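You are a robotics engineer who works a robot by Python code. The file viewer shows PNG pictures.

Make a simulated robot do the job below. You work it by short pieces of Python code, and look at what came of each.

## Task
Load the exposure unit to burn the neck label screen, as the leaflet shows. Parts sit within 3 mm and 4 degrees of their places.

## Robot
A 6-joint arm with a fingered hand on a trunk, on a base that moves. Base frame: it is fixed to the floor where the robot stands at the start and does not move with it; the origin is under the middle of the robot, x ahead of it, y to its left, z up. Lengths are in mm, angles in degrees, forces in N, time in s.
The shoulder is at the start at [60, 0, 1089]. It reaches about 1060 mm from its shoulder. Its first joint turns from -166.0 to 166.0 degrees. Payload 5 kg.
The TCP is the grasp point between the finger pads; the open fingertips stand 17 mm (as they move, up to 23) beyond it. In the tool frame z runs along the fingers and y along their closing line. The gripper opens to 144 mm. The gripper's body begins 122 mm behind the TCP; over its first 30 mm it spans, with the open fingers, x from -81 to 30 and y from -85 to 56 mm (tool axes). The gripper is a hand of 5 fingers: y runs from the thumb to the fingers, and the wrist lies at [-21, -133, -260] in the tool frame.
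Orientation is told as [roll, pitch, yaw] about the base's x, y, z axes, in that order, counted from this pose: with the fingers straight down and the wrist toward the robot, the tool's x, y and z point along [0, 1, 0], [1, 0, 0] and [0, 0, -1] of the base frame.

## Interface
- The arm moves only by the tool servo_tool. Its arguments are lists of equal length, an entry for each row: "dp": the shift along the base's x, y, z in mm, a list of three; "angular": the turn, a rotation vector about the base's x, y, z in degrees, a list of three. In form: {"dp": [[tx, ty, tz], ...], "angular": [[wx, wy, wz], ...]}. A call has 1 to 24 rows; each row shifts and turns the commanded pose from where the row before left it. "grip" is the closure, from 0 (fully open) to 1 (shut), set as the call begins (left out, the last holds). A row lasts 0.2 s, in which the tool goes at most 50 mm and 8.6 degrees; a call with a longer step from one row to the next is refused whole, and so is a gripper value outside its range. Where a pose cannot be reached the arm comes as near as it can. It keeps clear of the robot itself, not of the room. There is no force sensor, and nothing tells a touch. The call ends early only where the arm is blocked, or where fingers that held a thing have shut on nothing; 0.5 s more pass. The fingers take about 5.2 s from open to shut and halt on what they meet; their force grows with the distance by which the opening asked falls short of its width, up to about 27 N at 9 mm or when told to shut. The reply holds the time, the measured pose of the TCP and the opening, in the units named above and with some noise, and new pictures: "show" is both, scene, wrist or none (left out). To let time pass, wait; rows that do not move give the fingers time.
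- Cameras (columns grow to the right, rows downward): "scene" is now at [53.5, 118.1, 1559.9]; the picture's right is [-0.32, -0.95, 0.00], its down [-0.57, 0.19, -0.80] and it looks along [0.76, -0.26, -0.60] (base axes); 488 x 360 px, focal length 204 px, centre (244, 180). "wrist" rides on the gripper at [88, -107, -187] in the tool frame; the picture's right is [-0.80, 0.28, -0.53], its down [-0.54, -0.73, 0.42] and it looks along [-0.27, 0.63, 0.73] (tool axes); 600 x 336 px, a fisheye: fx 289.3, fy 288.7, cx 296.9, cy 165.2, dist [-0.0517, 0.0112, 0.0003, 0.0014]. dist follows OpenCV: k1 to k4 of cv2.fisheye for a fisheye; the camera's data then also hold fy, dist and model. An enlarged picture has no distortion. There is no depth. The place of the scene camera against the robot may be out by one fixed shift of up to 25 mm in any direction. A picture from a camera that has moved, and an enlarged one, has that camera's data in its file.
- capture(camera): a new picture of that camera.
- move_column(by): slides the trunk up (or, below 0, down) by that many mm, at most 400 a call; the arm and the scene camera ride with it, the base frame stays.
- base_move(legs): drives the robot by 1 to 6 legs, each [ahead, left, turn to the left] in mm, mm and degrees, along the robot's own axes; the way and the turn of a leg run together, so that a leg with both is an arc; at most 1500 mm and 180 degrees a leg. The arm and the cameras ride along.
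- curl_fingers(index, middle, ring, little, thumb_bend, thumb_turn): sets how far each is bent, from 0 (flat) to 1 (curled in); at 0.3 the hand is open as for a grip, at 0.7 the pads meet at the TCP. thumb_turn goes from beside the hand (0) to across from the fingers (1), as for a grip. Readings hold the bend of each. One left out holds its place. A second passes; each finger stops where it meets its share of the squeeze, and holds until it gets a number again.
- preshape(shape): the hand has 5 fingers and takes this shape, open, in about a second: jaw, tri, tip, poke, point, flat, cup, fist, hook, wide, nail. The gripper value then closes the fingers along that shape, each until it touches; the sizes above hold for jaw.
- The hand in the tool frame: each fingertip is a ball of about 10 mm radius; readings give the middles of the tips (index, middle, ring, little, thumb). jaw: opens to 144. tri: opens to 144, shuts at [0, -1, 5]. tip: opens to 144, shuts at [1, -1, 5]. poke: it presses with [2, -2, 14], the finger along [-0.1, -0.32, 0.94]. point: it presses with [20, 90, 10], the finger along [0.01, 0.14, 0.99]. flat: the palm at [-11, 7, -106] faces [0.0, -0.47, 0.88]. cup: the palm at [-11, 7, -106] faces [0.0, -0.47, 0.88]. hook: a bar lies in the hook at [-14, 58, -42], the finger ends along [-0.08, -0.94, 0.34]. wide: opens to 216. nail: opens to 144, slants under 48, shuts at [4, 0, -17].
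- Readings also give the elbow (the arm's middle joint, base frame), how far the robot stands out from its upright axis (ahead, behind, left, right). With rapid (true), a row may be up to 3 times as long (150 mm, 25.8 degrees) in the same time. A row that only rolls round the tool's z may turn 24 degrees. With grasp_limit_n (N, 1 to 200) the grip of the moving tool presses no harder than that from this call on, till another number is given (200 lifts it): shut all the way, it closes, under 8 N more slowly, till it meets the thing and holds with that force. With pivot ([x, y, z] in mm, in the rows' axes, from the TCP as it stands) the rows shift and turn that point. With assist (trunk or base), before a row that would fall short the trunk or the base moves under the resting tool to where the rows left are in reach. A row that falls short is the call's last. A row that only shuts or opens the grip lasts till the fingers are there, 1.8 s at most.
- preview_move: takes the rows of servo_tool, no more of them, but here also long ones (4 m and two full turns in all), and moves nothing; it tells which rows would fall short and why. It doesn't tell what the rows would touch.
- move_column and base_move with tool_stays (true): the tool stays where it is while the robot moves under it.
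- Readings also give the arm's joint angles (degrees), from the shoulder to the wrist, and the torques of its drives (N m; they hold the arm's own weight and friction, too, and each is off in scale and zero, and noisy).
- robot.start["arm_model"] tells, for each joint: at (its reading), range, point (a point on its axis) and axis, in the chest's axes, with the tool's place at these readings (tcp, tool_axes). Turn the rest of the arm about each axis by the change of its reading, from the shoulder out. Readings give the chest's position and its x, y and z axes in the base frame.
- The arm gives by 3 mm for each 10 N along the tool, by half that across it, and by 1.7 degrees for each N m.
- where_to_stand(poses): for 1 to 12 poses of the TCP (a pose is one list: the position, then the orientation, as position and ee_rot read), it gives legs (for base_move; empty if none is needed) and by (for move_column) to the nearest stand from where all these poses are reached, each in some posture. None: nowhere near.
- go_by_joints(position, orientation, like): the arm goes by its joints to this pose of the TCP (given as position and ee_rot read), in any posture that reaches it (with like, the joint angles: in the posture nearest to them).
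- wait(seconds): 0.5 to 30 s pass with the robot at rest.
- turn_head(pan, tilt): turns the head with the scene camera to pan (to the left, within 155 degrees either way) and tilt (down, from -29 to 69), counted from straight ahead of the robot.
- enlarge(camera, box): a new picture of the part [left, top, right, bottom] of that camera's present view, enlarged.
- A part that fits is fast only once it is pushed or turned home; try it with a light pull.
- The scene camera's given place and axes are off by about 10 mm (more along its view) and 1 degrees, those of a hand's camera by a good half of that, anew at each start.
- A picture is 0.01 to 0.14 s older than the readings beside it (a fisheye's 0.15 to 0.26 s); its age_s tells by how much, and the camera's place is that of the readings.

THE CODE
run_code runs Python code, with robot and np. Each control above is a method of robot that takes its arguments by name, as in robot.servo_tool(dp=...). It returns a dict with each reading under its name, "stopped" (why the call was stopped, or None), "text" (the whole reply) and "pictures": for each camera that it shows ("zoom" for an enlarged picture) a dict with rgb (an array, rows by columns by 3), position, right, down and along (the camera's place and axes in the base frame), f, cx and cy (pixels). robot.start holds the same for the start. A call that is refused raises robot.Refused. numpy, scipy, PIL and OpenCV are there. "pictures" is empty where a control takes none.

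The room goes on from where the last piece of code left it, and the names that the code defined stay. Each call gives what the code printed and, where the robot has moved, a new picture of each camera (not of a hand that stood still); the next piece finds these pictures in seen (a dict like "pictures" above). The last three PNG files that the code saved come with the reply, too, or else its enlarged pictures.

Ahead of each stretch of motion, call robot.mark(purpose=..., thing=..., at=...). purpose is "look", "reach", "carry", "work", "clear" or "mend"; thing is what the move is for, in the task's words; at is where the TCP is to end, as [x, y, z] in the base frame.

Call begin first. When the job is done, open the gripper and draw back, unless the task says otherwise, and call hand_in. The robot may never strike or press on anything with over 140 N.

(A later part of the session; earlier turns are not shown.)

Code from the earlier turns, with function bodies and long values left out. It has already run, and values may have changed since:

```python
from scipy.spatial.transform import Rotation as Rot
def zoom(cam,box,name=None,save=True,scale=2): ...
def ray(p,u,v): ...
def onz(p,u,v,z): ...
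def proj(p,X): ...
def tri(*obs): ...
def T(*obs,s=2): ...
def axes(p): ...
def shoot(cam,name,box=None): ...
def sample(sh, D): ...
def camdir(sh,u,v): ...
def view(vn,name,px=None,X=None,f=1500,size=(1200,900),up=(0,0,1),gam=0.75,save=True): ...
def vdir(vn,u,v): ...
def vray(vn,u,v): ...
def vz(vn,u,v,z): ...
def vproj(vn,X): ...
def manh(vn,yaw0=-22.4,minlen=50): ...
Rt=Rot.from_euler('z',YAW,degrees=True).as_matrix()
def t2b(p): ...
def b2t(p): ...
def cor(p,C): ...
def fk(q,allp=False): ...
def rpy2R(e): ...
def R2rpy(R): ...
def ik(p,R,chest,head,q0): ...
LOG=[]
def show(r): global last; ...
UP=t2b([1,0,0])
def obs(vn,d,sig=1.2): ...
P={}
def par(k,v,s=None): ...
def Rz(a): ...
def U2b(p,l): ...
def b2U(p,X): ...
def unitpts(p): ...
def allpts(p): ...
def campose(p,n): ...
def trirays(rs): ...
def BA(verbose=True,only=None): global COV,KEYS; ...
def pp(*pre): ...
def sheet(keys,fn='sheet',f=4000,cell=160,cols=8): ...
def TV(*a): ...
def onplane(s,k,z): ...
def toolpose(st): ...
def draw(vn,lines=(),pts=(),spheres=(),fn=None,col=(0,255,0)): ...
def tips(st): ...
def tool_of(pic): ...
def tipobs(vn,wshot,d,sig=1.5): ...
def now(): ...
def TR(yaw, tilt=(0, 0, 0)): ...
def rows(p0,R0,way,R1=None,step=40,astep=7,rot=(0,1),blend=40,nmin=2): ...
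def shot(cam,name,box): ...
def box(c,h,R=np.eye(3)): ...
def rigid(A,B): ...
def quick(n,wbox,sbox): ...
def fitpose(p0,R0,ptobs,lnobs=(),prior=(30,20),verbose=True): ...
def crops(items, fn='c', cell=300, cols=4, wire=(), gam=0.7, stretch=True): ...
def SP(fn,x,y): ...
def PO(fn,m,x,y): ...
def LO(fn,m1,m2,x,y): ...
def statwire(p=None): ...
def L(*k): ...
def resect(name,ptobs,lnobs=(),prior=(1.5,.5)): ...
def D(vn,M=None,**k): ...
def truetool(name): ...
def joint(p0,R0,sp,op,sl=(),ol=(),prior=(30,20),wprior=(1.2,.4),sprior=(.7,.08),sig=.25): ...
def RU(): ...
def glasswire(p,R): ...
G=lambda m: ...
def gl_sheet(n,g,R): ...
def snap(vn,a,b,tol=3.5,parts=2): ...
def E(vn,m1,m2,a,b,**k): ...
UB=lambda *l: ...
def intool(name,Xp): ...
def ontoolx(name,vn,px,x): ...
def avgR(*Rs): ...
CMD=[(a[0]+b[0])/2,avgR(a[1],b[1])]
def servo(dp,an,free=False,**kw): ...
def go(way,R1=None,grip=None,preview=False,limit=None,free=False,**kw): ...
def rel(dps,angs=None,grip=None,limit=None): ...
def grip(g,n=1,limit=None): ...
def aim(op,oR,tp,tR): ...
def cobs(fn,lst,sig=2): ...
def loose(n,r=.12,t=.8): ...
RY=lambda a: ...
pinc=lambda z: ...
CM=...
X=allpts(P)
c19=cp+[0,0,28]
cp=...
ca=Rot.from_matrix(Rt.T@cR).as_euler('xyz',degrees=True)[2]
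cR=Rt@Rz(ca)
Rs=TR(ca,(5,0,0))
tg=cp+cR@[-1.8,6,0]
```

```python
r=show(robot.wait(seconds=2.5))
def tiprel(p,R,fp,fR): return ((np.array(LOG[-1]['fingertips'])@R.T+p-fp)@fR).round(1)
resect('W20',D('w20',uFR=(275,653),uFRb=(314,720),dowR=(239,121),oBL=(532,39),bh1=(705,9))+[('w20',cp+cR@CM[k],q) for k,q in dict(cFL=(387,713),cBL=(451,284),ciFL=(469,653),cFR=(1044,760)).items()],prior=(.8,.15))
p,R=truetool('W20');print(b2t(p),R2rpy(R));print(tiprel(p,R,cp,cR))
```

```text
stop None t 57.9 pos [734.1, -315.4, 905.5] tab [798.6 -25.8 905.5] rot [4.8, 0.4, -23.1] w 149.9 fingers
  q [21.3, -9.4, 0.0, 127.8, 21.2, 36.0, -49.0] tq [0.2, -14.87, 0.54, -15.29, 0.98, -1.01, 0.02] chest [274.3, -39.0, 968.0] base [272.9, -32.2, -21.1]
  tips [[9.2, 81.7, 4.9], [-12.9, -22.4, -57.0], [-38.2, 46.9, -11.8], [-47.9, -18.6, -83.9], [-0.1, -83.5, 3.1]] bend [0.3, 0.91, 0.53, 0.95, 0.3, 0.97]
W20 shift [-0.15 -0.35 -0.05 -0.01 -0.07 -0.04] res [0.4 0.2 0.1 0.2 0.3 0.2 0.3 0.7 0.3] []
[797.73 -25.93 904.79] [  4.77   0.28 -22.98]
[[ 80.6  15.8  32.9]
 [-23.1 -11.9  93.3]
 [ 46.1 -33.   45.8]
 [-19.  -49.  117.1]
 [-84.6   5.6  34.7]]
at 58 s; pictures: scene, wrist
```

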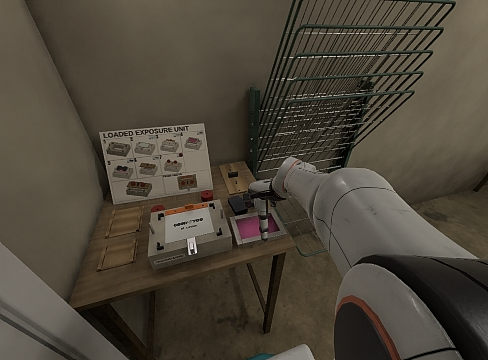

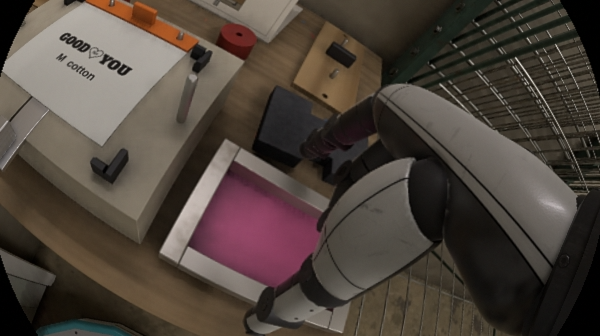

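```python
r=show(robot.wait(seconds=2.0));print(tiprel(p,R,cp,cR))
```

```text
stop None t 59.9 pos [734.1, -315.4, 905.5] tab [798.6 -25.8 905.5] rot [4.8, 0.4, -23.1] w 149.9 fingers
  q [21.3, -9.4, 0.0, 127.8, 21.3, 35.9, -49.0] tq [0.17, -14.69, 0.58, -15.88, 0.89, -1.09, -0.03] chest [274.3, -39.0, 968.0] base [272.9, -32.2, -21.1]
  tips [[9.2, 81.7, 4.9], [-13.3, -15.7, -70.1], [-38.7, 74.2, 0.0], [-47.9, -18.6, -83.9], [-0.1, -83.5, 3.1]] bend [0.3, 0.95, 0.35, 0.95, 0.3, 0.97]
[[ 80.6  15.8  32.9]
 [-16.3 -13.4 106.3]
 [ 73.3 -32.4  33.8]
 [-19.  -49.  117.1]
 [-84.6   5.6  34.7]]
at 60 s; pictures: scene, wrist
```

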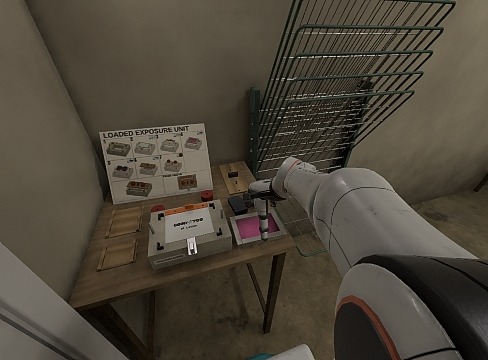

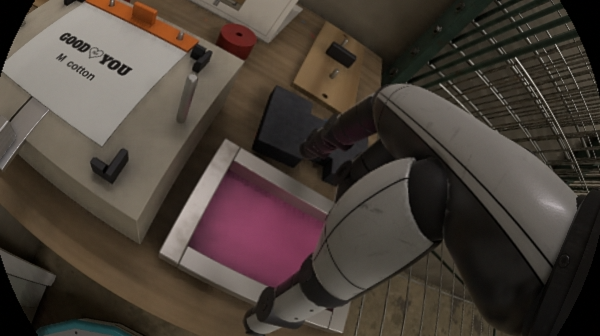

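```python
r=show(robot.wait(seconds=.8))
assert r['fingertips'][2][1]>80
go([CMD[0]+t2b([-.6,0,-38.3])],step=11,free=True)
print(tiprel(*LOG[-1]['cam'],cp,cR))
r=show(robot.curl_fingers(index=.7,ring=.7,thumb_bend=.7))
r=show(robot.wait(seconds=.8));print(tiprel(*toolpose(r),cp,cR))
quick('21',[130,20,400,336],[190,190,330,260])
view('w21','W21',X=t2b([790,0,870]),f=850,size=(1300,1000),up=UP,gam=.7);draw('w21',pts=[cp+cR@CM[k] for k in CM],spheres=[(t,10) for t in tips(LOG[-1])[[0,2,4]]])
view('s21','S21',X=t2b([800,-20,885]),f=3000,size=(1200,900),up=UP,gam=.7);_=draw('s21',pts=[cp+cR@CM[k] for k in CM],spheres=[(t,10) for t in tips(LOG[-1])[[0,2,4]]])
```

```text
stop None t 60.7 pos [734.1, -315.4, 905.5] tab [798.6 -25.8 905.5] rot [4.8, 0.4, -23.1] w 149.9 fingers
  q [21.3, -9.4, 0.0, 127.8, 21.2, 35.9, -49.0] tq [0.45, -14.96, 0.4, -15.88, 0.93, -1.03, 0.01] chest [274.3, -39.0, 968.0] base [272.9, -32.2, -21.1]
  tips [[9.2, 81.7, 4.9], [-13.3, -15.7, -70.1], [-39.2, 82.5, 0.1], [-47.9, -18.6, -83.9], [-0.1, -83.5, 3.1]] bend [0.3, 0.95, 0.3, 0.95, 0.3, 0.97]
stop None t 62.3 pos [734.6, -315.0, 876.6] tab [798.9 -25.2 876.6] rot [4.7, -2.9, -22.8] w 150.7 fingers
  q [22.0, -8.3, 0.0, 132.4, 35.1, 28.7, -60.1] tq [0.81, -6.22, 0.72, -8.69, -0.27, -1.16, -0.05] chest [272.3, -37.9, 968.2] base [272.8, -32.1, -21.1]
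  tips [[7.5, 82.8, 4.1], [-13.3, -15.7, -70.1], [-39.2, 82.5, 0.1], [-47.9, -18.6, -83.9], [-0.1, -83.5, 3.1]] bend [0.29, 0.95, 0.3, 0.95, 0.3, 0.97]
  cmd [796.65 -25.71 866.72] read-cmd [2.24 0.47 9.88] cam-cmd [1.74 1.01 9.31] rot [-0.31 -3.04  0.35]
[[ 82.4  15.5   9.2]
 [-19.4 -12.2  76.6]
 [ 82.4 -31.4   9.3]
 [-22.5 -47.8  87.3]
 [-83.7   6.6   1.5]]
stop None t 63.5 pos [735.5, -313.4, 874.3] tab [799.1 -23.4 874.3] rot [4.0, -1.6, -23.1] w 136.5 fingers
  q [21.2, -7.9, 0.0, 131.7, 30.7, 28.7, -55.5] tq [1.42, -7.44, 0.27, -8.9, 0.34, -0.83, -0.14] chest [272.7, -38.8, 968.1] base [273.0, -32.2, -21.1]
  tips [[10.3, 91.5, -0.4], [-13.3, -15.7, -70.1], [-51.1, 78.6, 1.6], [-47.9, -18.6, -83.9], [4.7, -58.6, 7.5]] bend [0.25, 0.95, 0.32, 0.95, 0.34, 0.97]
stop None t 64.4 pos [735.3, -313.4, 874.1] tab [799.  -23.5 874.1] rot [3.9, -1.4, -23.1] w 139.4 fingers
  q [21.0, -7.8, 0.0, 131.5, 29.6, 28.8, -54.6] tq [2.23, -6.81, 0.89, -9.27, -0.26, -0.85, 0.08] chest [272.8, -38.7, 968.1] base [272.9, -32.2, -21.1]
  tips [[10.4, 95.3, -0.5], [-13.3, -15.7, -70.1], [-51.1, 78.6, 1.6], [-47.9, -18.6, -83.9], [4.7, -58.6, 7.5]] bend [0.24, 0.95, 0.31, 0.95, 0.34, 0.97]
[[ 95.3  18.9  10.3]
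 [-17.3  -9.8  75.4]
 [ 78.9 -42.4   3.6]
 [-20.3 -45.3  86.7]
 [-58.3  13.3  -1.9]]
at 64 s; pictures: scene, wrist, w21.png, s21.png
```

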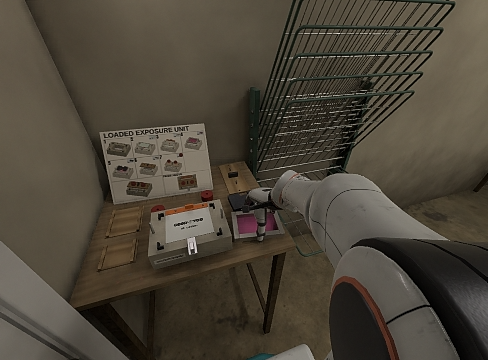

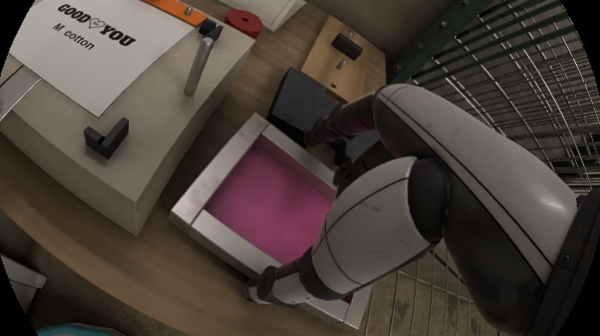

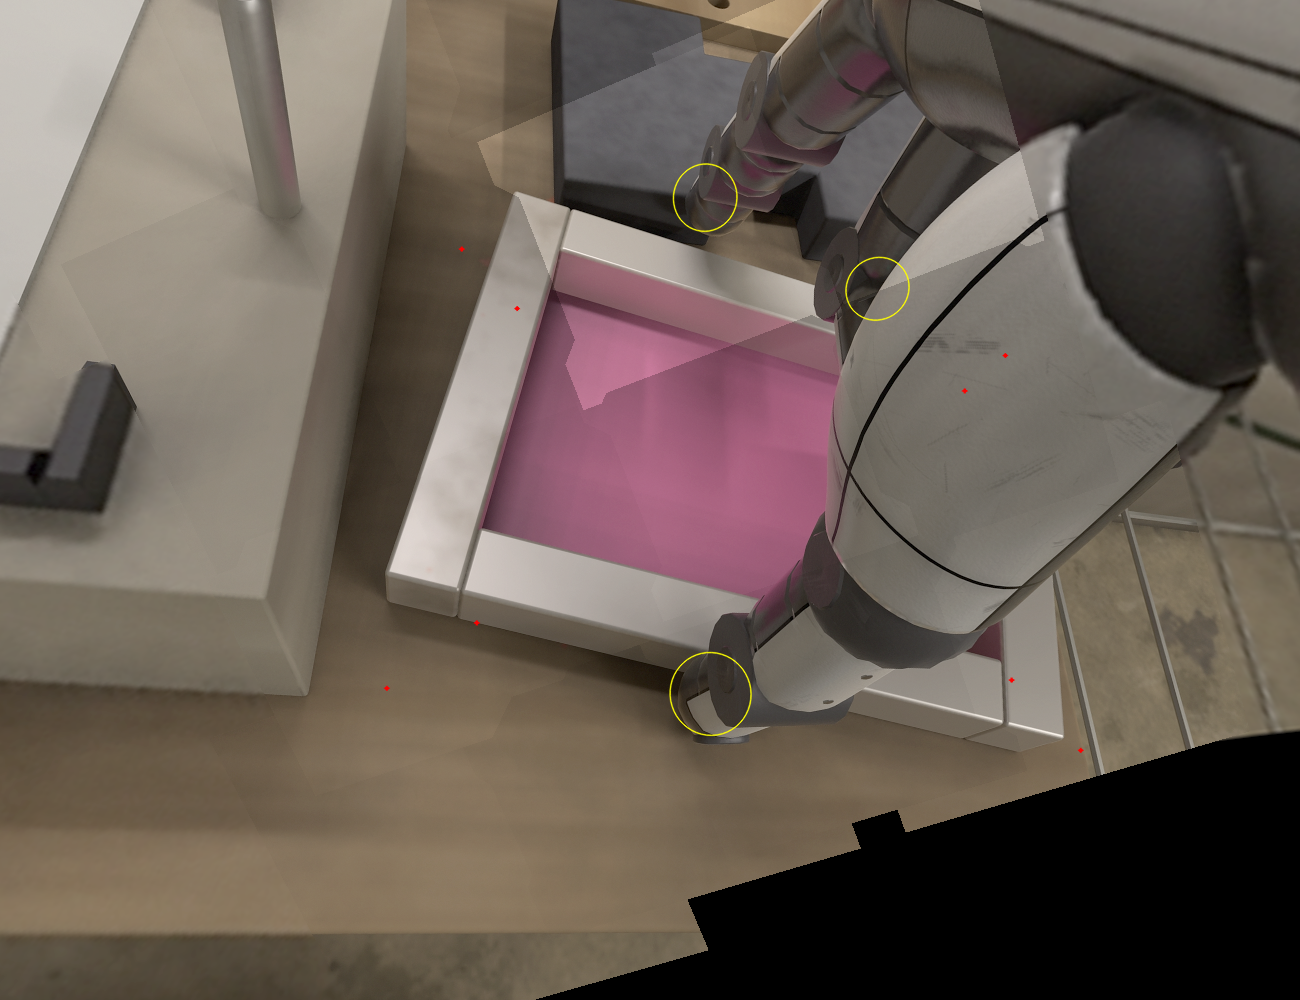

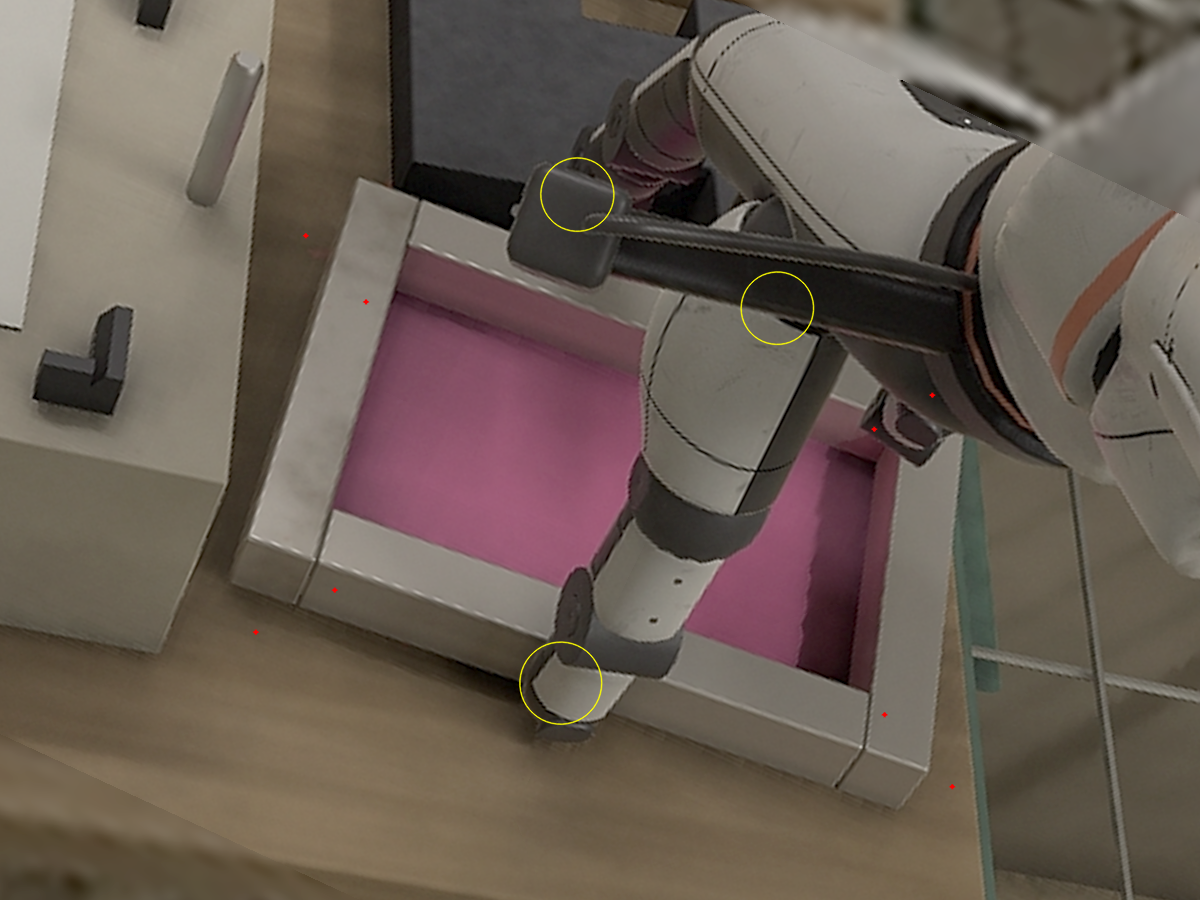

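```python
OK_=dict(oBL=(46,71,0),oBR=(46,-71,0),oFL=(-46,71,0),oFR=(-46,-71,0),omBL=(46,18.7,0),omBR=(46,-18.7,0),omFL=(-46,18.7,0),omFR=(-46,-18.7,0),onBL=(25.8,18.5,0),onBR=(25.8,-18.5,0),onFL=(-25.8,18.5,0),onFR=(-25.8,-18.5,0))
ks=[k for k in OK_ if k in X];op0,oR0=rigid([OK_[k] for k in ks],[X[k] for k in ks]);print('foam start',b2t(op0),Rot.from_matrix(Rt.T@oR0).as_euler('xyz',degrees=True))
for k in ks: print(k,(X[k]-op0)@oR0)
view('w21b','W21',X=t2b([900,10,870]),f=1700,size=(1300,900),up=UP,gam=.55)
view('s21b','S21',X=t2b([920,0,870]),f=4000,size=(1200,900),up=UP,gam=.55)
```

```text
foam start [937.83 -38.52 869.45] [-0.02  0.03  6.88]
oBL [46.11 71.09 -0.02]
oBR [ 46.1  -71.03  -0.07]
oFL [-46.18  71.3   -0.06]
omBL [46.11 18.47  0.03]
omBR [ 45.99 -19.06   0.01]
omFL [-45.78  19.01   0.01]
onBL [25.56 18.56  0.01]
onBR [ 26.03 -17.97   0.05]
onFL [-26.13  17.83   0.05]
at 64 s; pictures: w21b.png, s21b.png
```

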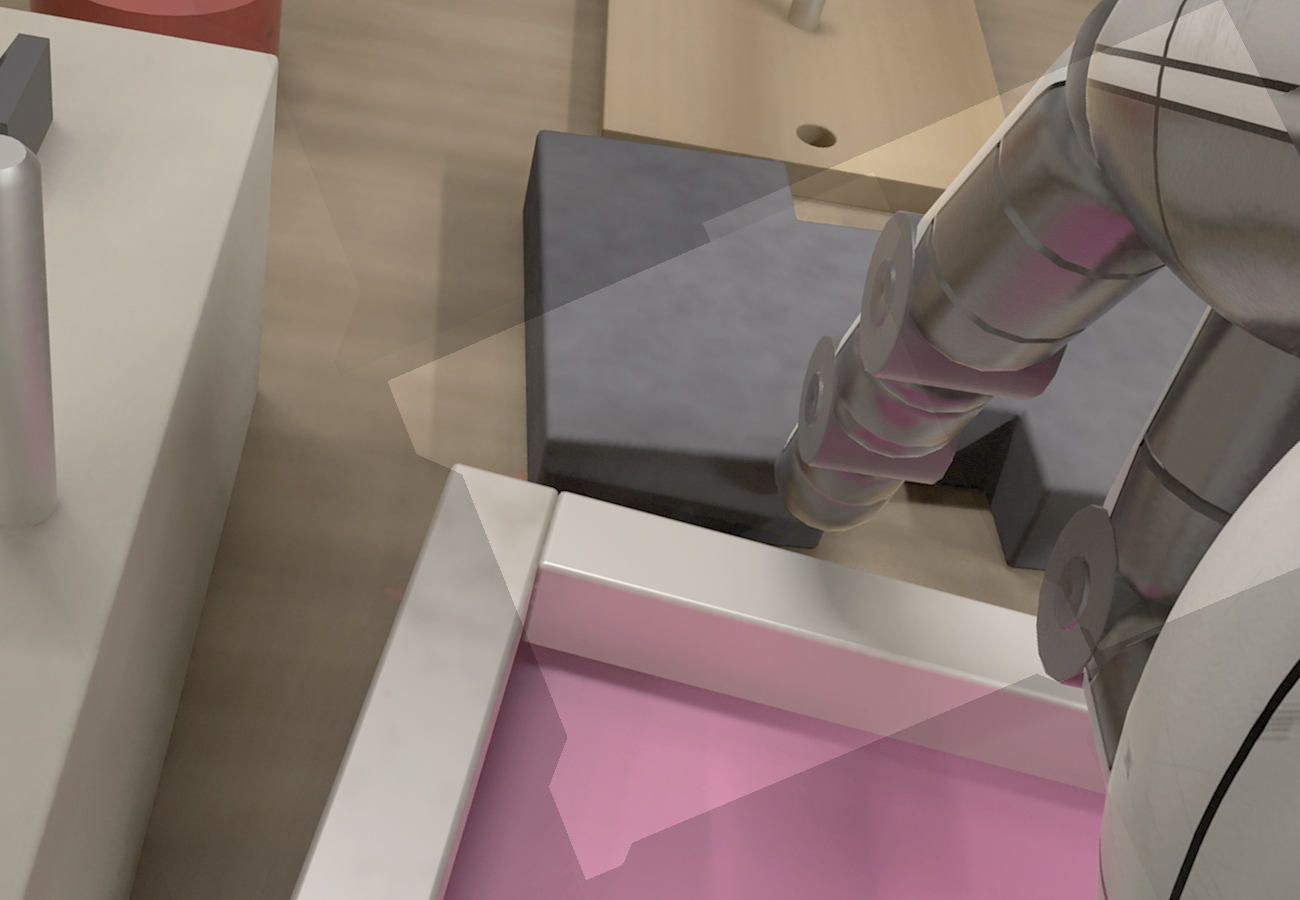

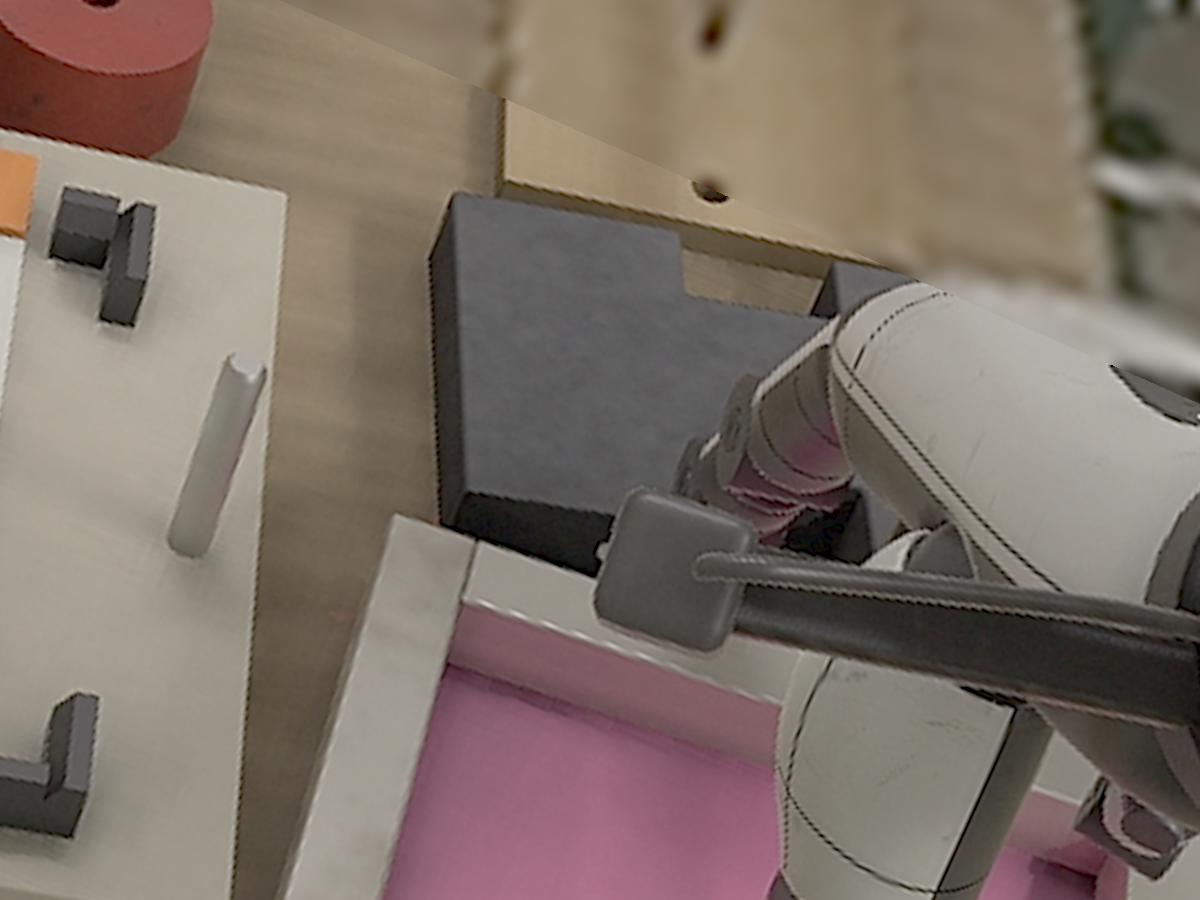

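```python
sp=D('w21',uFR=(265,597),uFRb=(307,695))+D('w21b',uBR=(277,55),dowR=(8,152),bh1=(816,135))+D('s21',uFR=(225,483),uFRb=(161,652),dowR=(247,62))+D('s21b',uBR=(287,193))
cp1,cR1=joint(cp,cR,sp,D('w21',CM,cFL=(387,572),cBL=(517,191),ciFL=(481,529),ciBL=(563,248),cFR=(1063,737))+D('s21',CM,cFL=(245,537),cBL=(360,178),ciFL=(335,509),ciBL=(410,244),cFR=(929,772),ciFR=(869,691)),wprior=(3,1.),prior=(20,10))
op1,oR1=joint(op0,oR0,sp,D('w21b',OK_,oBL=(539,130),oFL=(546,439),omBL=(784,161),onBL=(796,220),onFR=(1019,414),omFR=(1046,490))+D('s21b',OK_,oBL=(455,192),oFL=(467,491),omBL=(679,232),onBL=(685,294),omBR=(833,261)),wprior=(3,1.),prior=(20,10))
p,R=truetool('W21');print(b2t(p),R2rpy(R));print(tiprel(p,R,cp1,cR1));print(tiprel(p,R,op1,oR1))
for k in ('oFL','omFL','omFR','oFR','onFL'): print(k,(op1+oR1@OK_[k]-cp1)@cR1)
for k in ('cFL','cFR','cBL','cBR'): print(k,b2t(cp1+cR1@CM[k]))
```

```text
S21 shift [-0.86 -0.24  0.49  0.02  0.02  0.  ]
W21 shift [-0.73  1.84 -1.42 -0.33 -0.01  0.02]
pose [811.97 -35.24 867.98] in unit [ -10.72 -239.72  -50.31] rpy [-0.43 -0.39 -9.7 ] sd [0.3  0.15 0.38 0.23 0.19 0.1 ]
 res [0.2 0.2 0.5 0.8 0.2 0.4 0.6 0.5 0.1 0.2 0.3 0.6 0.7 0.3 0.5 0.4 0.7 0.2
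 0.5 0.6] []
S21 shift [-0.54 -0.47  0.58  0.04  0.06  0.01]
W21 shift [-0.72  1.93 -1.33 -0.37 -0.02  0.  ]
pose [948.78 -39.63 869.51] in unit [ 126.08 -244.22  -48.79] rpy [-0.14 -0.18  3.35] sd [0.65 0.23 0.57 0.22 0.21 0.13]
 res [0.3 0.1 0.4 0.8 0.4 0.4 0.5 0.7 0.3 0.4 0.4 0.4 0.1 0.3 0.2 0.4 0.5 0.3
 0.1 0.4] []
[798.03 -26.11 875.34] [  3.55  -1.33 -23.16]
[[ 77.7  29.9  10.4]
 [-29.5 -13.7  76.2]
 [ 69.7 -33.    3.7]
 [-27.7 -49.3  87.5]
 [-73.9   3.7  -0.7]]
[[ -53.9   24.1    9.4]
 [-168.3    6.2   75.1]
 [ -75.9  -35.4    3.1]
 [-174.6  -28.7   86.6]
 [-207.4   32.8   -2. ]]
oFL [74.77 77.39  1.28]
omFL [86.58 26.44  0.95]
omFR [95.02 -9.99  0.71]
oFR [106.83 -60.94   0.37]
onFL [106.3   30.81   0.91]
cFL [763.35  64.12 866.87]
cFR [ 733.23 -112.93  868.22]
cBL [890.95  42.62 867.74]
cBR [ 860.76 -134.83  869.09]
at 64 s; pictures: none, as the robot has not moved
```

```python
ca=-9.65;cR=Rt@Rz(ca);cp=cp1.copy();cp[2]=868.1
Rs=TR(ca,(5,0,0));tg=cp+cR@[-3.5,6.6,0];tg[2]=867
robot.mark(purpose='mend',thing='neck label screen, gripped anew across its width',at=tg.tolist())
r=show(robot.curl_fingers(index=.24,ring=.29,thumb_bend=.3))
hv=cp+cR@[-3.5,0,0];hv[2]=896
go([CMD[0]+[0,0,29],hv],Rs,step=10,blend=8,rot=(.5,1),astep=4)
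r=show(robot.curl_fingers(index=.3,ring=.3))
quick('22',[130,20,400,336],[190,180,330,260])
view('w22','W22',X=t2b([810,0,870]),f=850,size=(1300,1000),up=UP,gam=.65);draw('w22',spheres=[(t,10) for t in tips(LOG[-1])[[0,2,4]]])
view('s22','S22',X=t2b([840,-20,885]),f=2600,size=(1200,1000),up=UP,gam=.65);_=draw('s22',spheres=[(t,10) for t in tips(LOG[-1])[[0,2,4]]])
```

```text
stop None t 65.7 pos [735.7, -315.5, 871.5] tab [800.1 -25.3 871.5] rot [4.9, -1.7, -23.1] w 144.6 fingers
  q [21.6, -7.5, 0.0, 131.7, 32.7, 29.0, -57.5] tq [1.71, -10.23, 0.45, -9.68, -0.21, -0.59, -0.22] chest [273.1, -39.2, 968.1] base [273.0, -32.2, -21.1]
  tips [[8.7, 94.0, -1.3], [-13.3, -15.7, -70.1], [-52.2, 84.7, -0.5], [-47.9, -18.6, -83.9], [-2.6, -65.8, 7.6]] bend [0.24, 0.95, 0.28, 0.95, 0.33, 0.99]
stop None t 67.9 pos [741.2, -326.6, 895.1] tab [809.3 -33.6 895.1] rot [4.7, 1.2, -30.9] w 161.9 fingers
  q [19.2, -7.5, 0.0, 127.2, 12.9, 31.1, -31.5] tq [0.04, -15.56, 0.23, -15.62, 0.45, -1.53, -0.01] chest [273.8, -38.9, 968.6] base [272.9, -32.2, -21.1]
  tips [[10.0, 93.8, -1.0], [-13.3, -15.7, -70.1], [-40.6, 87.9, -0.7], [-47.9, -18.6, -83.9], [-7.1, -81.8, 3.0]] bend [0.24, 0.95, 0.28, 0.95, 0.28, 1.0]
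  cmd [808.52 -34.65 896.  ] read-cmd [ 0.74  1.02 -0.9 ] cam-cmd [ 0.98 -0.24 -2.55] rot [-0.1   0.5   0.12]
stop None t 68.7 pos [741.2, -326.7, 895.0] tab [809.3 -33.7 895. ] rot [4.7, 1.2, -30.9] w 145.2 fingers
  q [19.2, -7.5, 0.0, 127.3, 12.9, 31.1, -31.5] tq [0.67, -15.87, 0.63, -15.75, 0.56, -1.49, -0.03] chest [273.8, -38.9, 968.6] base [272.9, -32.2, -21.1]
  tips [[8.2, 77.6, 5.6], [-13.3, -15.7, -70.1], [-39.0, 83.2, 0.8], [-47.9, -18.6, -83.9], [-7.1, -81.8, 3.0]] bend [0.31, 0.95, 0.3, 0.95, 0.3, 0.99]
at 69 s; pictures: scene, wrist, w22.png, s22.png
```

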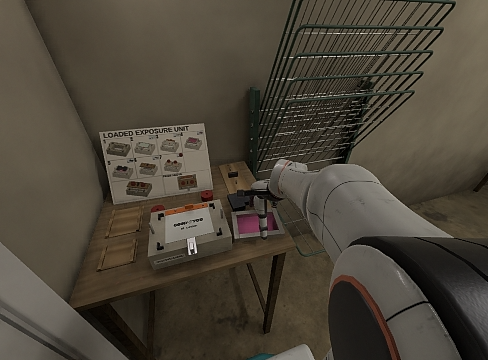

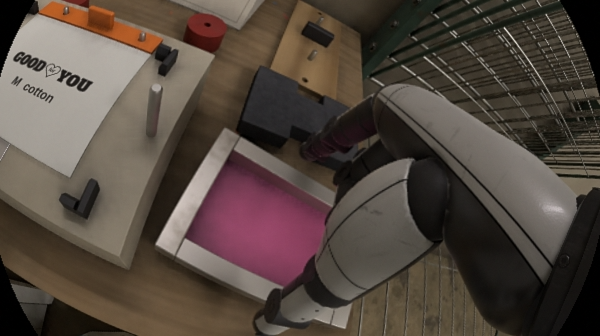

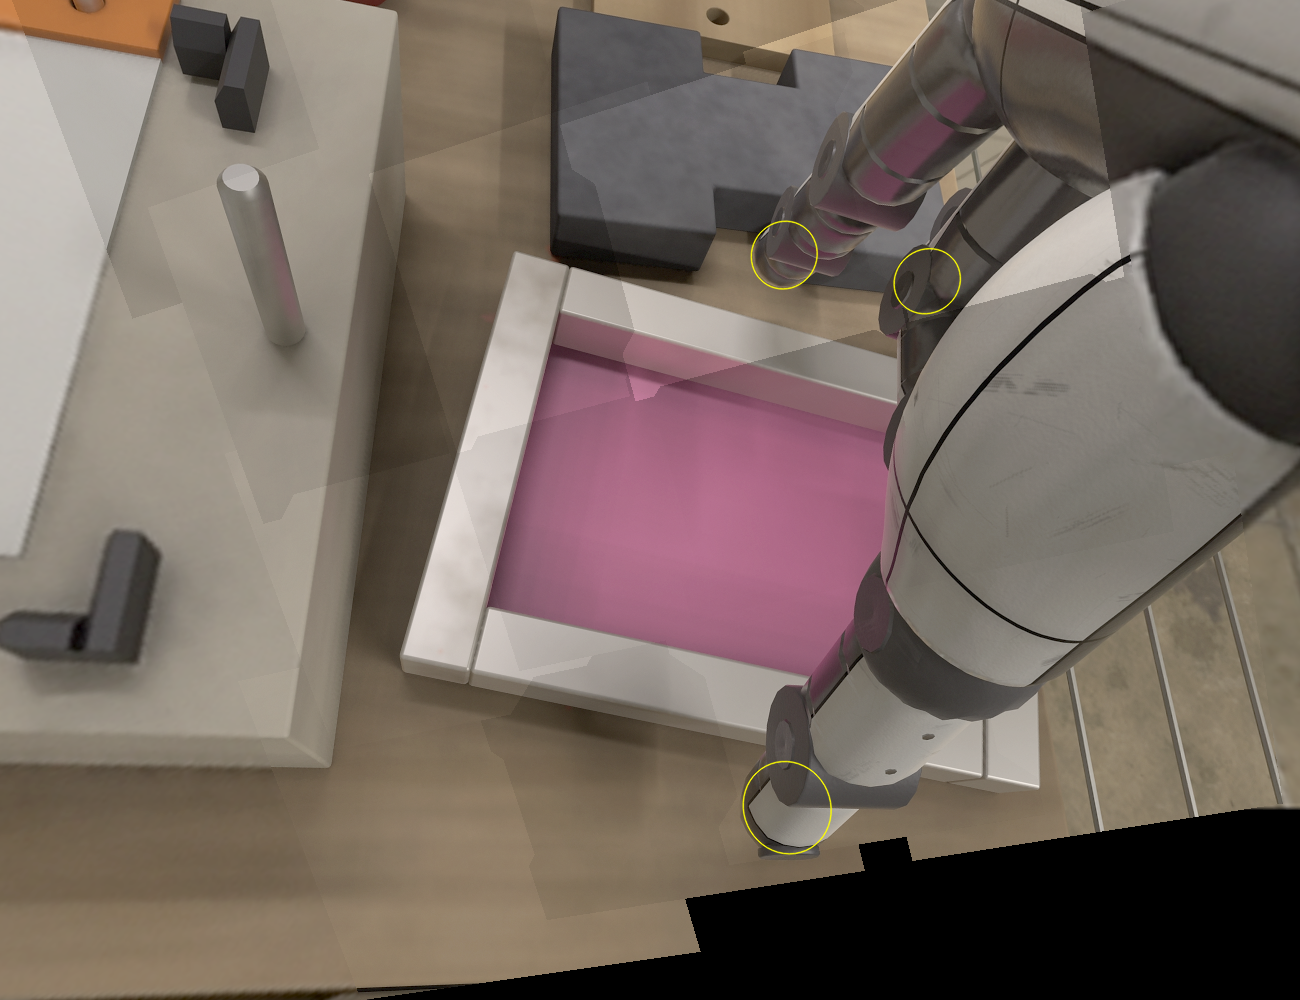

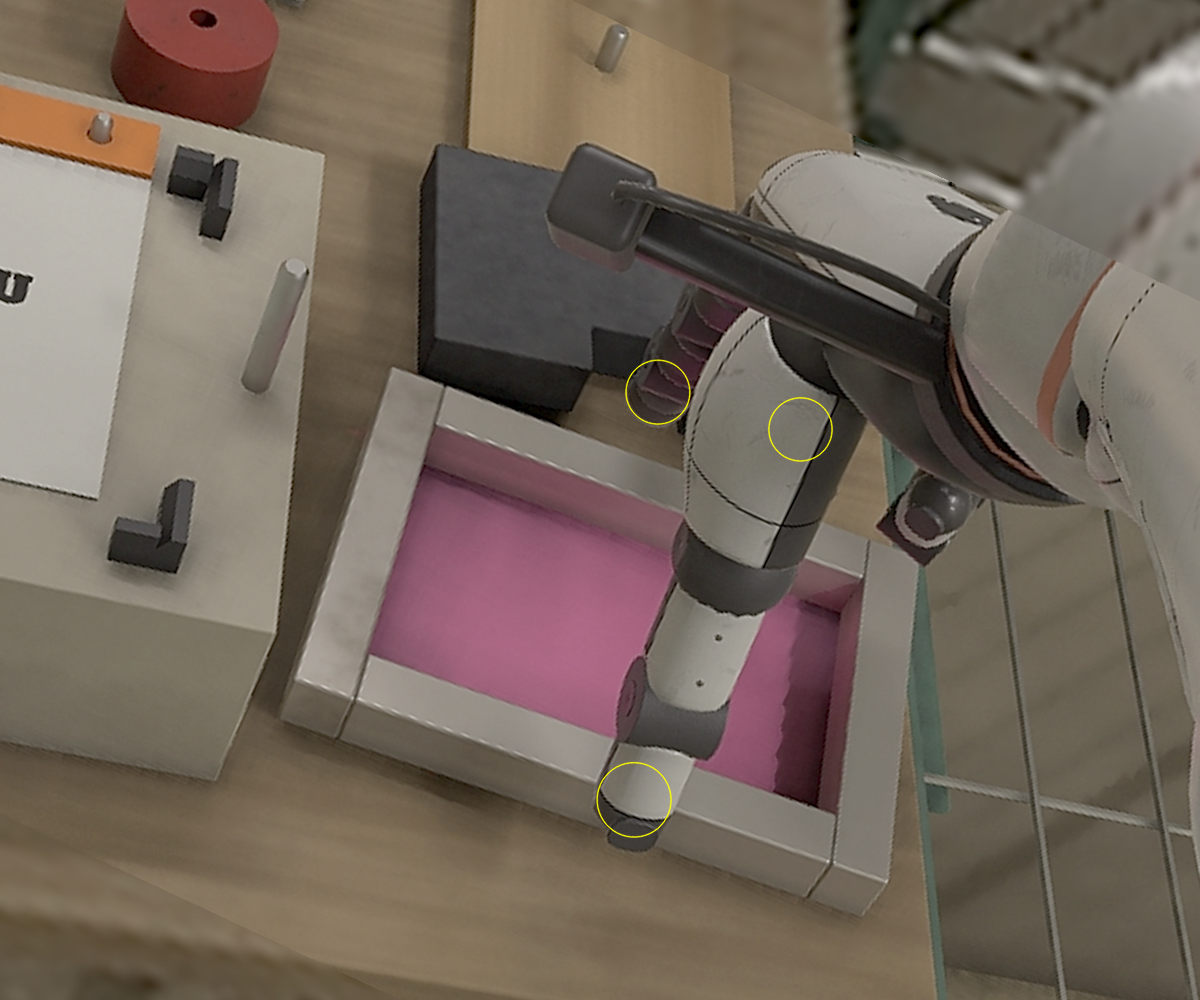

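```python
sp=D('w22',uFR=(288,738),uFRb=(331,767),uBR=(398,12),dowR=(241,177),bh1=(718,16))+D('s22',uFR=(277,634),uFRb=(218,780),dowR=(296,267),uBR=(326,155),WR=(203,18),bp1=(620,31))
cp1,cR1=joint(cp,cR,sp,D('w22',CM,cFL=(401,655),cBL=(516,252),ciFL=(488,607),ciBL=(561,311),cFR=(1039,787))+D('s22',CM,cFL=(294,679),cBL=(393,368),ciFL=(370,654),ciBL=(436,423),cFR=(890,880),ciFR=(836,813)),wprior=(1,.2),prior=(20,10))
op1,oR1=joint(op1,oR1,sp,D('w22',OK_,oBL=(560,7),oFL=(559,214),omBL=(699,31),onBL=(703,72),onFL=(714,187),omFL=(715,234),omBR=(795,49))+D('s22',OK_,oBL=(438,144),oFL=(437,343),onFL=(593,325),omFL=(592,371)),wprior=(1,.2),prior=(20,10))
p,R=truetool('W22');print(b2t(p),R2rpy(R),b2t(CMD[0]),R2rpy(CMD[1]));print(tiprel(p,R,cp1,cR1))
for k in ('oFL','omFL','omFR','oFR','onFL'): print(k,(op1+oR1@OK_[k]-cp1)@cR1)
print('glass handle back',[b2U(P,vz('s13',*q,P['uz']+20.5)) for q in((624,729),(670,729))],'fin',[b2U(P,vz('s17',*q,P['uz']+3.5)) for q in((448,228),(524,231))],[b2U(P,vz('s17',*q,P['uz']+20.5)) for q in((447,192),(526,195))])
```

```text
S22 shift [-1.49 -0.04  0.16  0.05 -0.03 -0.01]
W22 shift [-0.04  0.76  0.67 -0.07 -0.02 -0.01]
pose [812.6  -35.29 867.75] in unit [ -10.1  -239.77  -50.55] rpy [-0.41 -0.25 -9.56] sd [0.24 0.14 0.35 0.21 0.18 0.09]
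 res [0.  0.1 0.1 0.3 0.1 0.2 0.4 0.3 0.1 0.2 0.3 0.1 0.4 0.6 0.5 0.3 0.4 0.4
 0.3 0.6 0.4 0.3] []
S22 shift [-1.11 -0.05  0.01  0.05 -0.02 -0.  ]
W22 shift [-0.31  0.74  0.41 -0.06 -0.08 -0.04]
pose [954.21 -39.35 870.13] in unit [ 131.51 -243.95  -48.16] rpy [-0.38 -0.16  2.1 ] sd [0.82 0.24 0.74 0.25 0.23 0.13]
 res [0.1 0.1 0.2 0.1 0.1 0.1 0.6 0.4 0.  0.2 0.3 0.1 0.5 0.4 0.3 0.6 0.4 0.5
 0.1 1.2 0.7 0.3] []
[809.4  -34.5  894.03] [  4.73   1.31 -30.93] [808.52 -34.65 896.  ] [  4.93   0.84 -31.01]
[[ 74.3   8.7  19.3]
 [-17.  -19.5  95.3]
 [ 79.9 -38.7  19.7]
 [-19.6 -55.2 106. ]
 [-85.   -6.7  24.9]]
oFL [80.94 79.63  2.01]
omFL [91.51 28.41  1.94]
omFR [99.08 -8.21  1.89]
oFR [109.65 -59.43   1.82]
onFL [111.34  32.3    1.94]
glass handle back [array([-87.18,   4.99,  20.5 ]), array([-87.64,  -6.1 ,  20.5 ])] fin [array([77.42,  5.59,  3.5 ]), array([ 78.11, -23.53,   3.5 ])] [array([78.72,  6.04, 20.5 ]), array([ 79.55, -23.76,  20.5 ])]
at 69 s; pictures: none, as the robot has not moved
```

```python
ca=-9.56;cR=Rt@Rz(ca);cp=cp1.copy();cp[2]=868.1
CMD[0],CMD[1]=(truetool('W22')[0]+CMD[0])/2,truetool('W22')[1]
Rs=Rot.from_rotvec(cR@np.radians([0,-1.6,0])).as_matrix()@CMD[1]
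a=CMD[0]+cR@[1.2,6.2,-9];tg=a.copy();tg[2]=866.3
go([a,tg],Rs,step=7,blend=6,rot=(0,.4))
print(tiprel(*LOG[-1]['cam'],cp,cR))
quick('23',[130,20,400,336],None)
view('w23','W23',X=t2b([810,0,870]),f=850,size=(1300,1000),up=UP,gam=.65);_=draw('w23',pts=[cp+cR@CM[k] for k in CM])
```

```text
stop None t 70.8 pos [745.8, -322.6, 865.7] tab [812.1 -28.2 865.7] rot [4.7, 0.0, -30.9] w 152.5 fingers
  q [18.5, -6.1, 0.0, 130.7, 19.9, 24.3, -34.8] tq [0.78, -16.16, 0.41, -15.78, 0.43, -1.38, 0.03] chest [273.9, -38.9, 968.5] base [272.9, -32.2, -21.1]
  tips [[8.9, 84.5, 2.8], [-13.3, -15.7, -70.1], [-39.0, 83.2, 0.8], [-47.9, -18.6, -83.9], [-7.1, -81.8, 3.0]] bend [0.28, 0.95, 0.3, 0.95, 0.31, 1.0]
  cmd [811.17 -28.66 866.3 ] read-cmd [ 0.92  0.43 -0.6 ] cam-cmd [ 0.57  0.72 -0.49] rot [0.13 0.33 0.05]
[[ 82.4  16.4  -4.5]
 [-17.6 -12.2  66.4]
 [ 81.2 -31.5  -6.6]
 [-20.4 -47.8  77.2]
 [-83.9   0.1  -5.7]]
at 71 s; pictures: scene, wrist, w23.png
```

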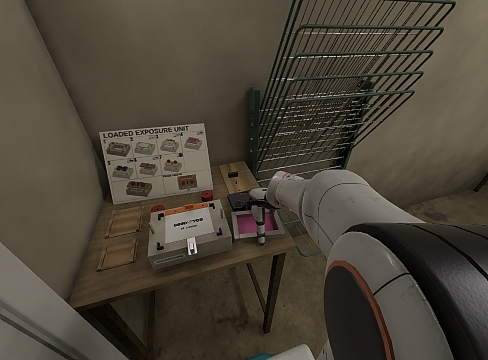

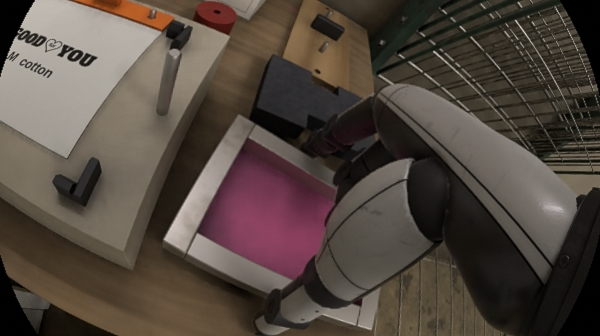

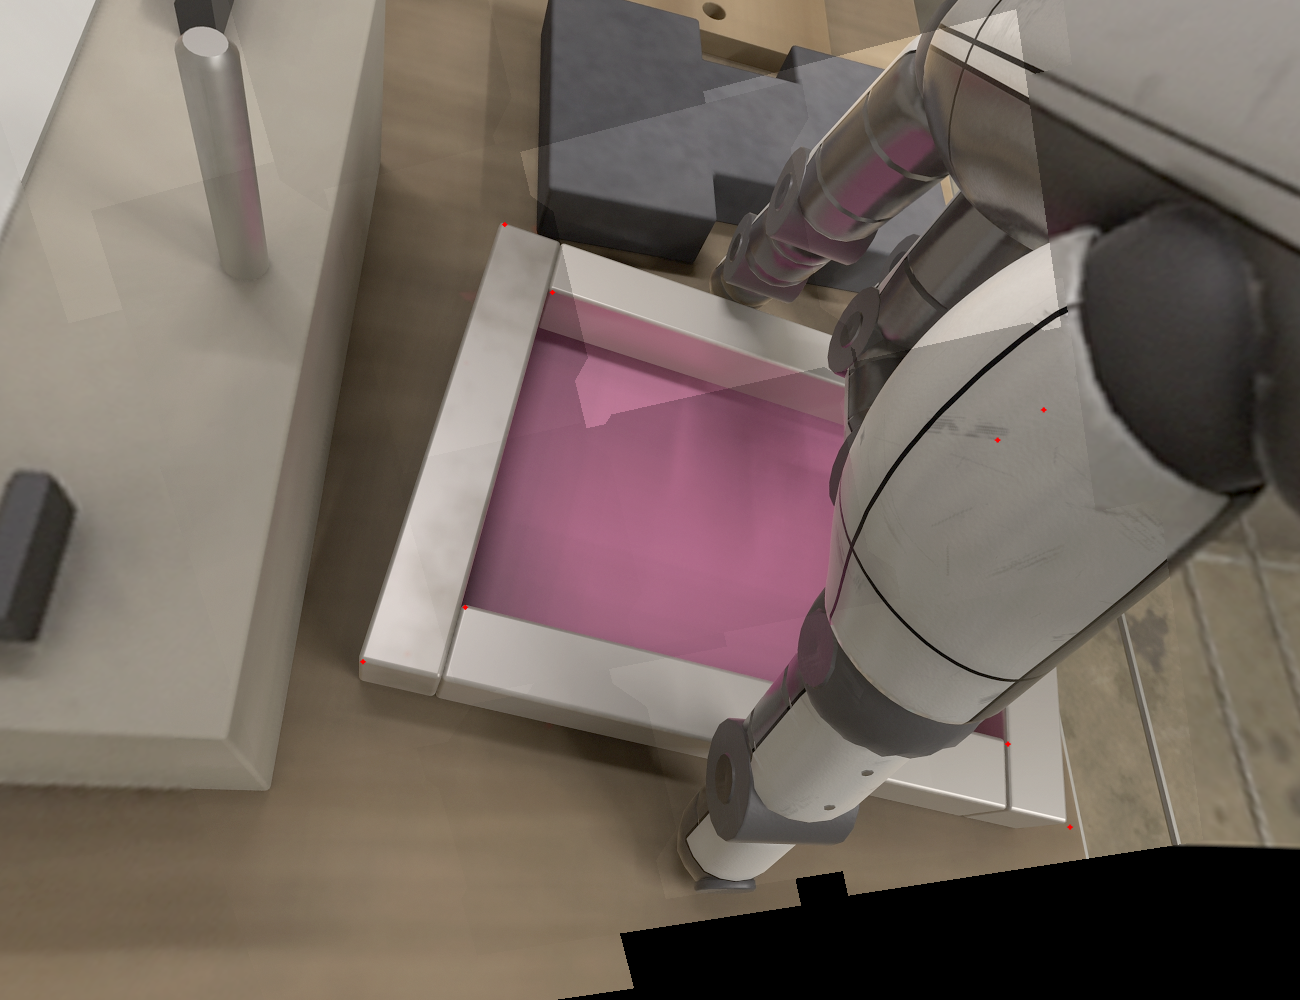

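```python
r=show(robot.curl_fingers(index=.7,ring=.7,thumb_bend=.7))
r=show(robot.wait(seconds=.8));print(tiprel(*now(),cp,cR))
quick('24',[130,20,400,336],[190,180,330,260])
view('w24','W24',X=t2b([810,0,870]),f=850,size=(1300,1000),up=UP,gam=.65);_=draw('w24',pts=[cp+cR@CM[k] for k in CM])
view('s24','S24',X=t2b([840,-20,885]),f=2600,size=(1200,1000),up=UP,gam=.65);_=draw('s24',pts=[cp+cR@CM[k] for k in CM])
```

```text
stop None t 72.1 pos [746.1, -322.6, 866.2] tab [812.4 -28.1 866.2] rot [5.0, -0.9, -31.0] w 135.7 fingers
  q [18.5, -6.4, 0.0, 131.1, 21.5, 23.5, -35.8] tq [0.89, -14.52, 0.53, -13.12, 0.26, -0.92, -0.12] chest [273.8, -38.8, 968.6] base [273.0, -32.2, -21.1]
  tips [[16.9, 72.4, 8.2], [-13.3, -15.7, -70.1], [-50.3, 68.3, 4.0], [-47.9, -18.6, -83.9], [-0.6, -78.1, 4.1]] bend [0.34, 0.95, 0.37, 0.95, 0.34, 0.98]
stop None t 72.9 pos [746.0, -322.6, 866.2] tab [812.3 -28.2 866.2] rot [5.0, -0.9, -31.0] w 135.8 fingers
  q [18.6, -6.4, 0.0, 131.1, 21.5, 23.5, -35.9] tq [0.72, -13.96, 0.57, -13.15, 0.13, -0.89, -0.11] chest [273.8, -38.8, 968.6] base [272.9, -32.2, -21.1]
  tips [[16.9, 72.4, 8.2], [-13.3, -15.7, -70.1], [-50.3, 68.3, 4.0], [-47.9, -18.6, -83.9], [-0.6, -78.1, 4.1]] bend [0.34, 0.95, 0.37, 0.95, 0.34, 0.98]
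[[ 70.3  24.9  -6.4]
 [-18.8 -12.   67.8]
 [ 66.3 -42.4  -8.1]
 [-21.8 -47.6  78.5]
 [-80.2   7.1  -5.9]]
at 73 s; pictures: scene, wrist, w24.png, s24.png
```

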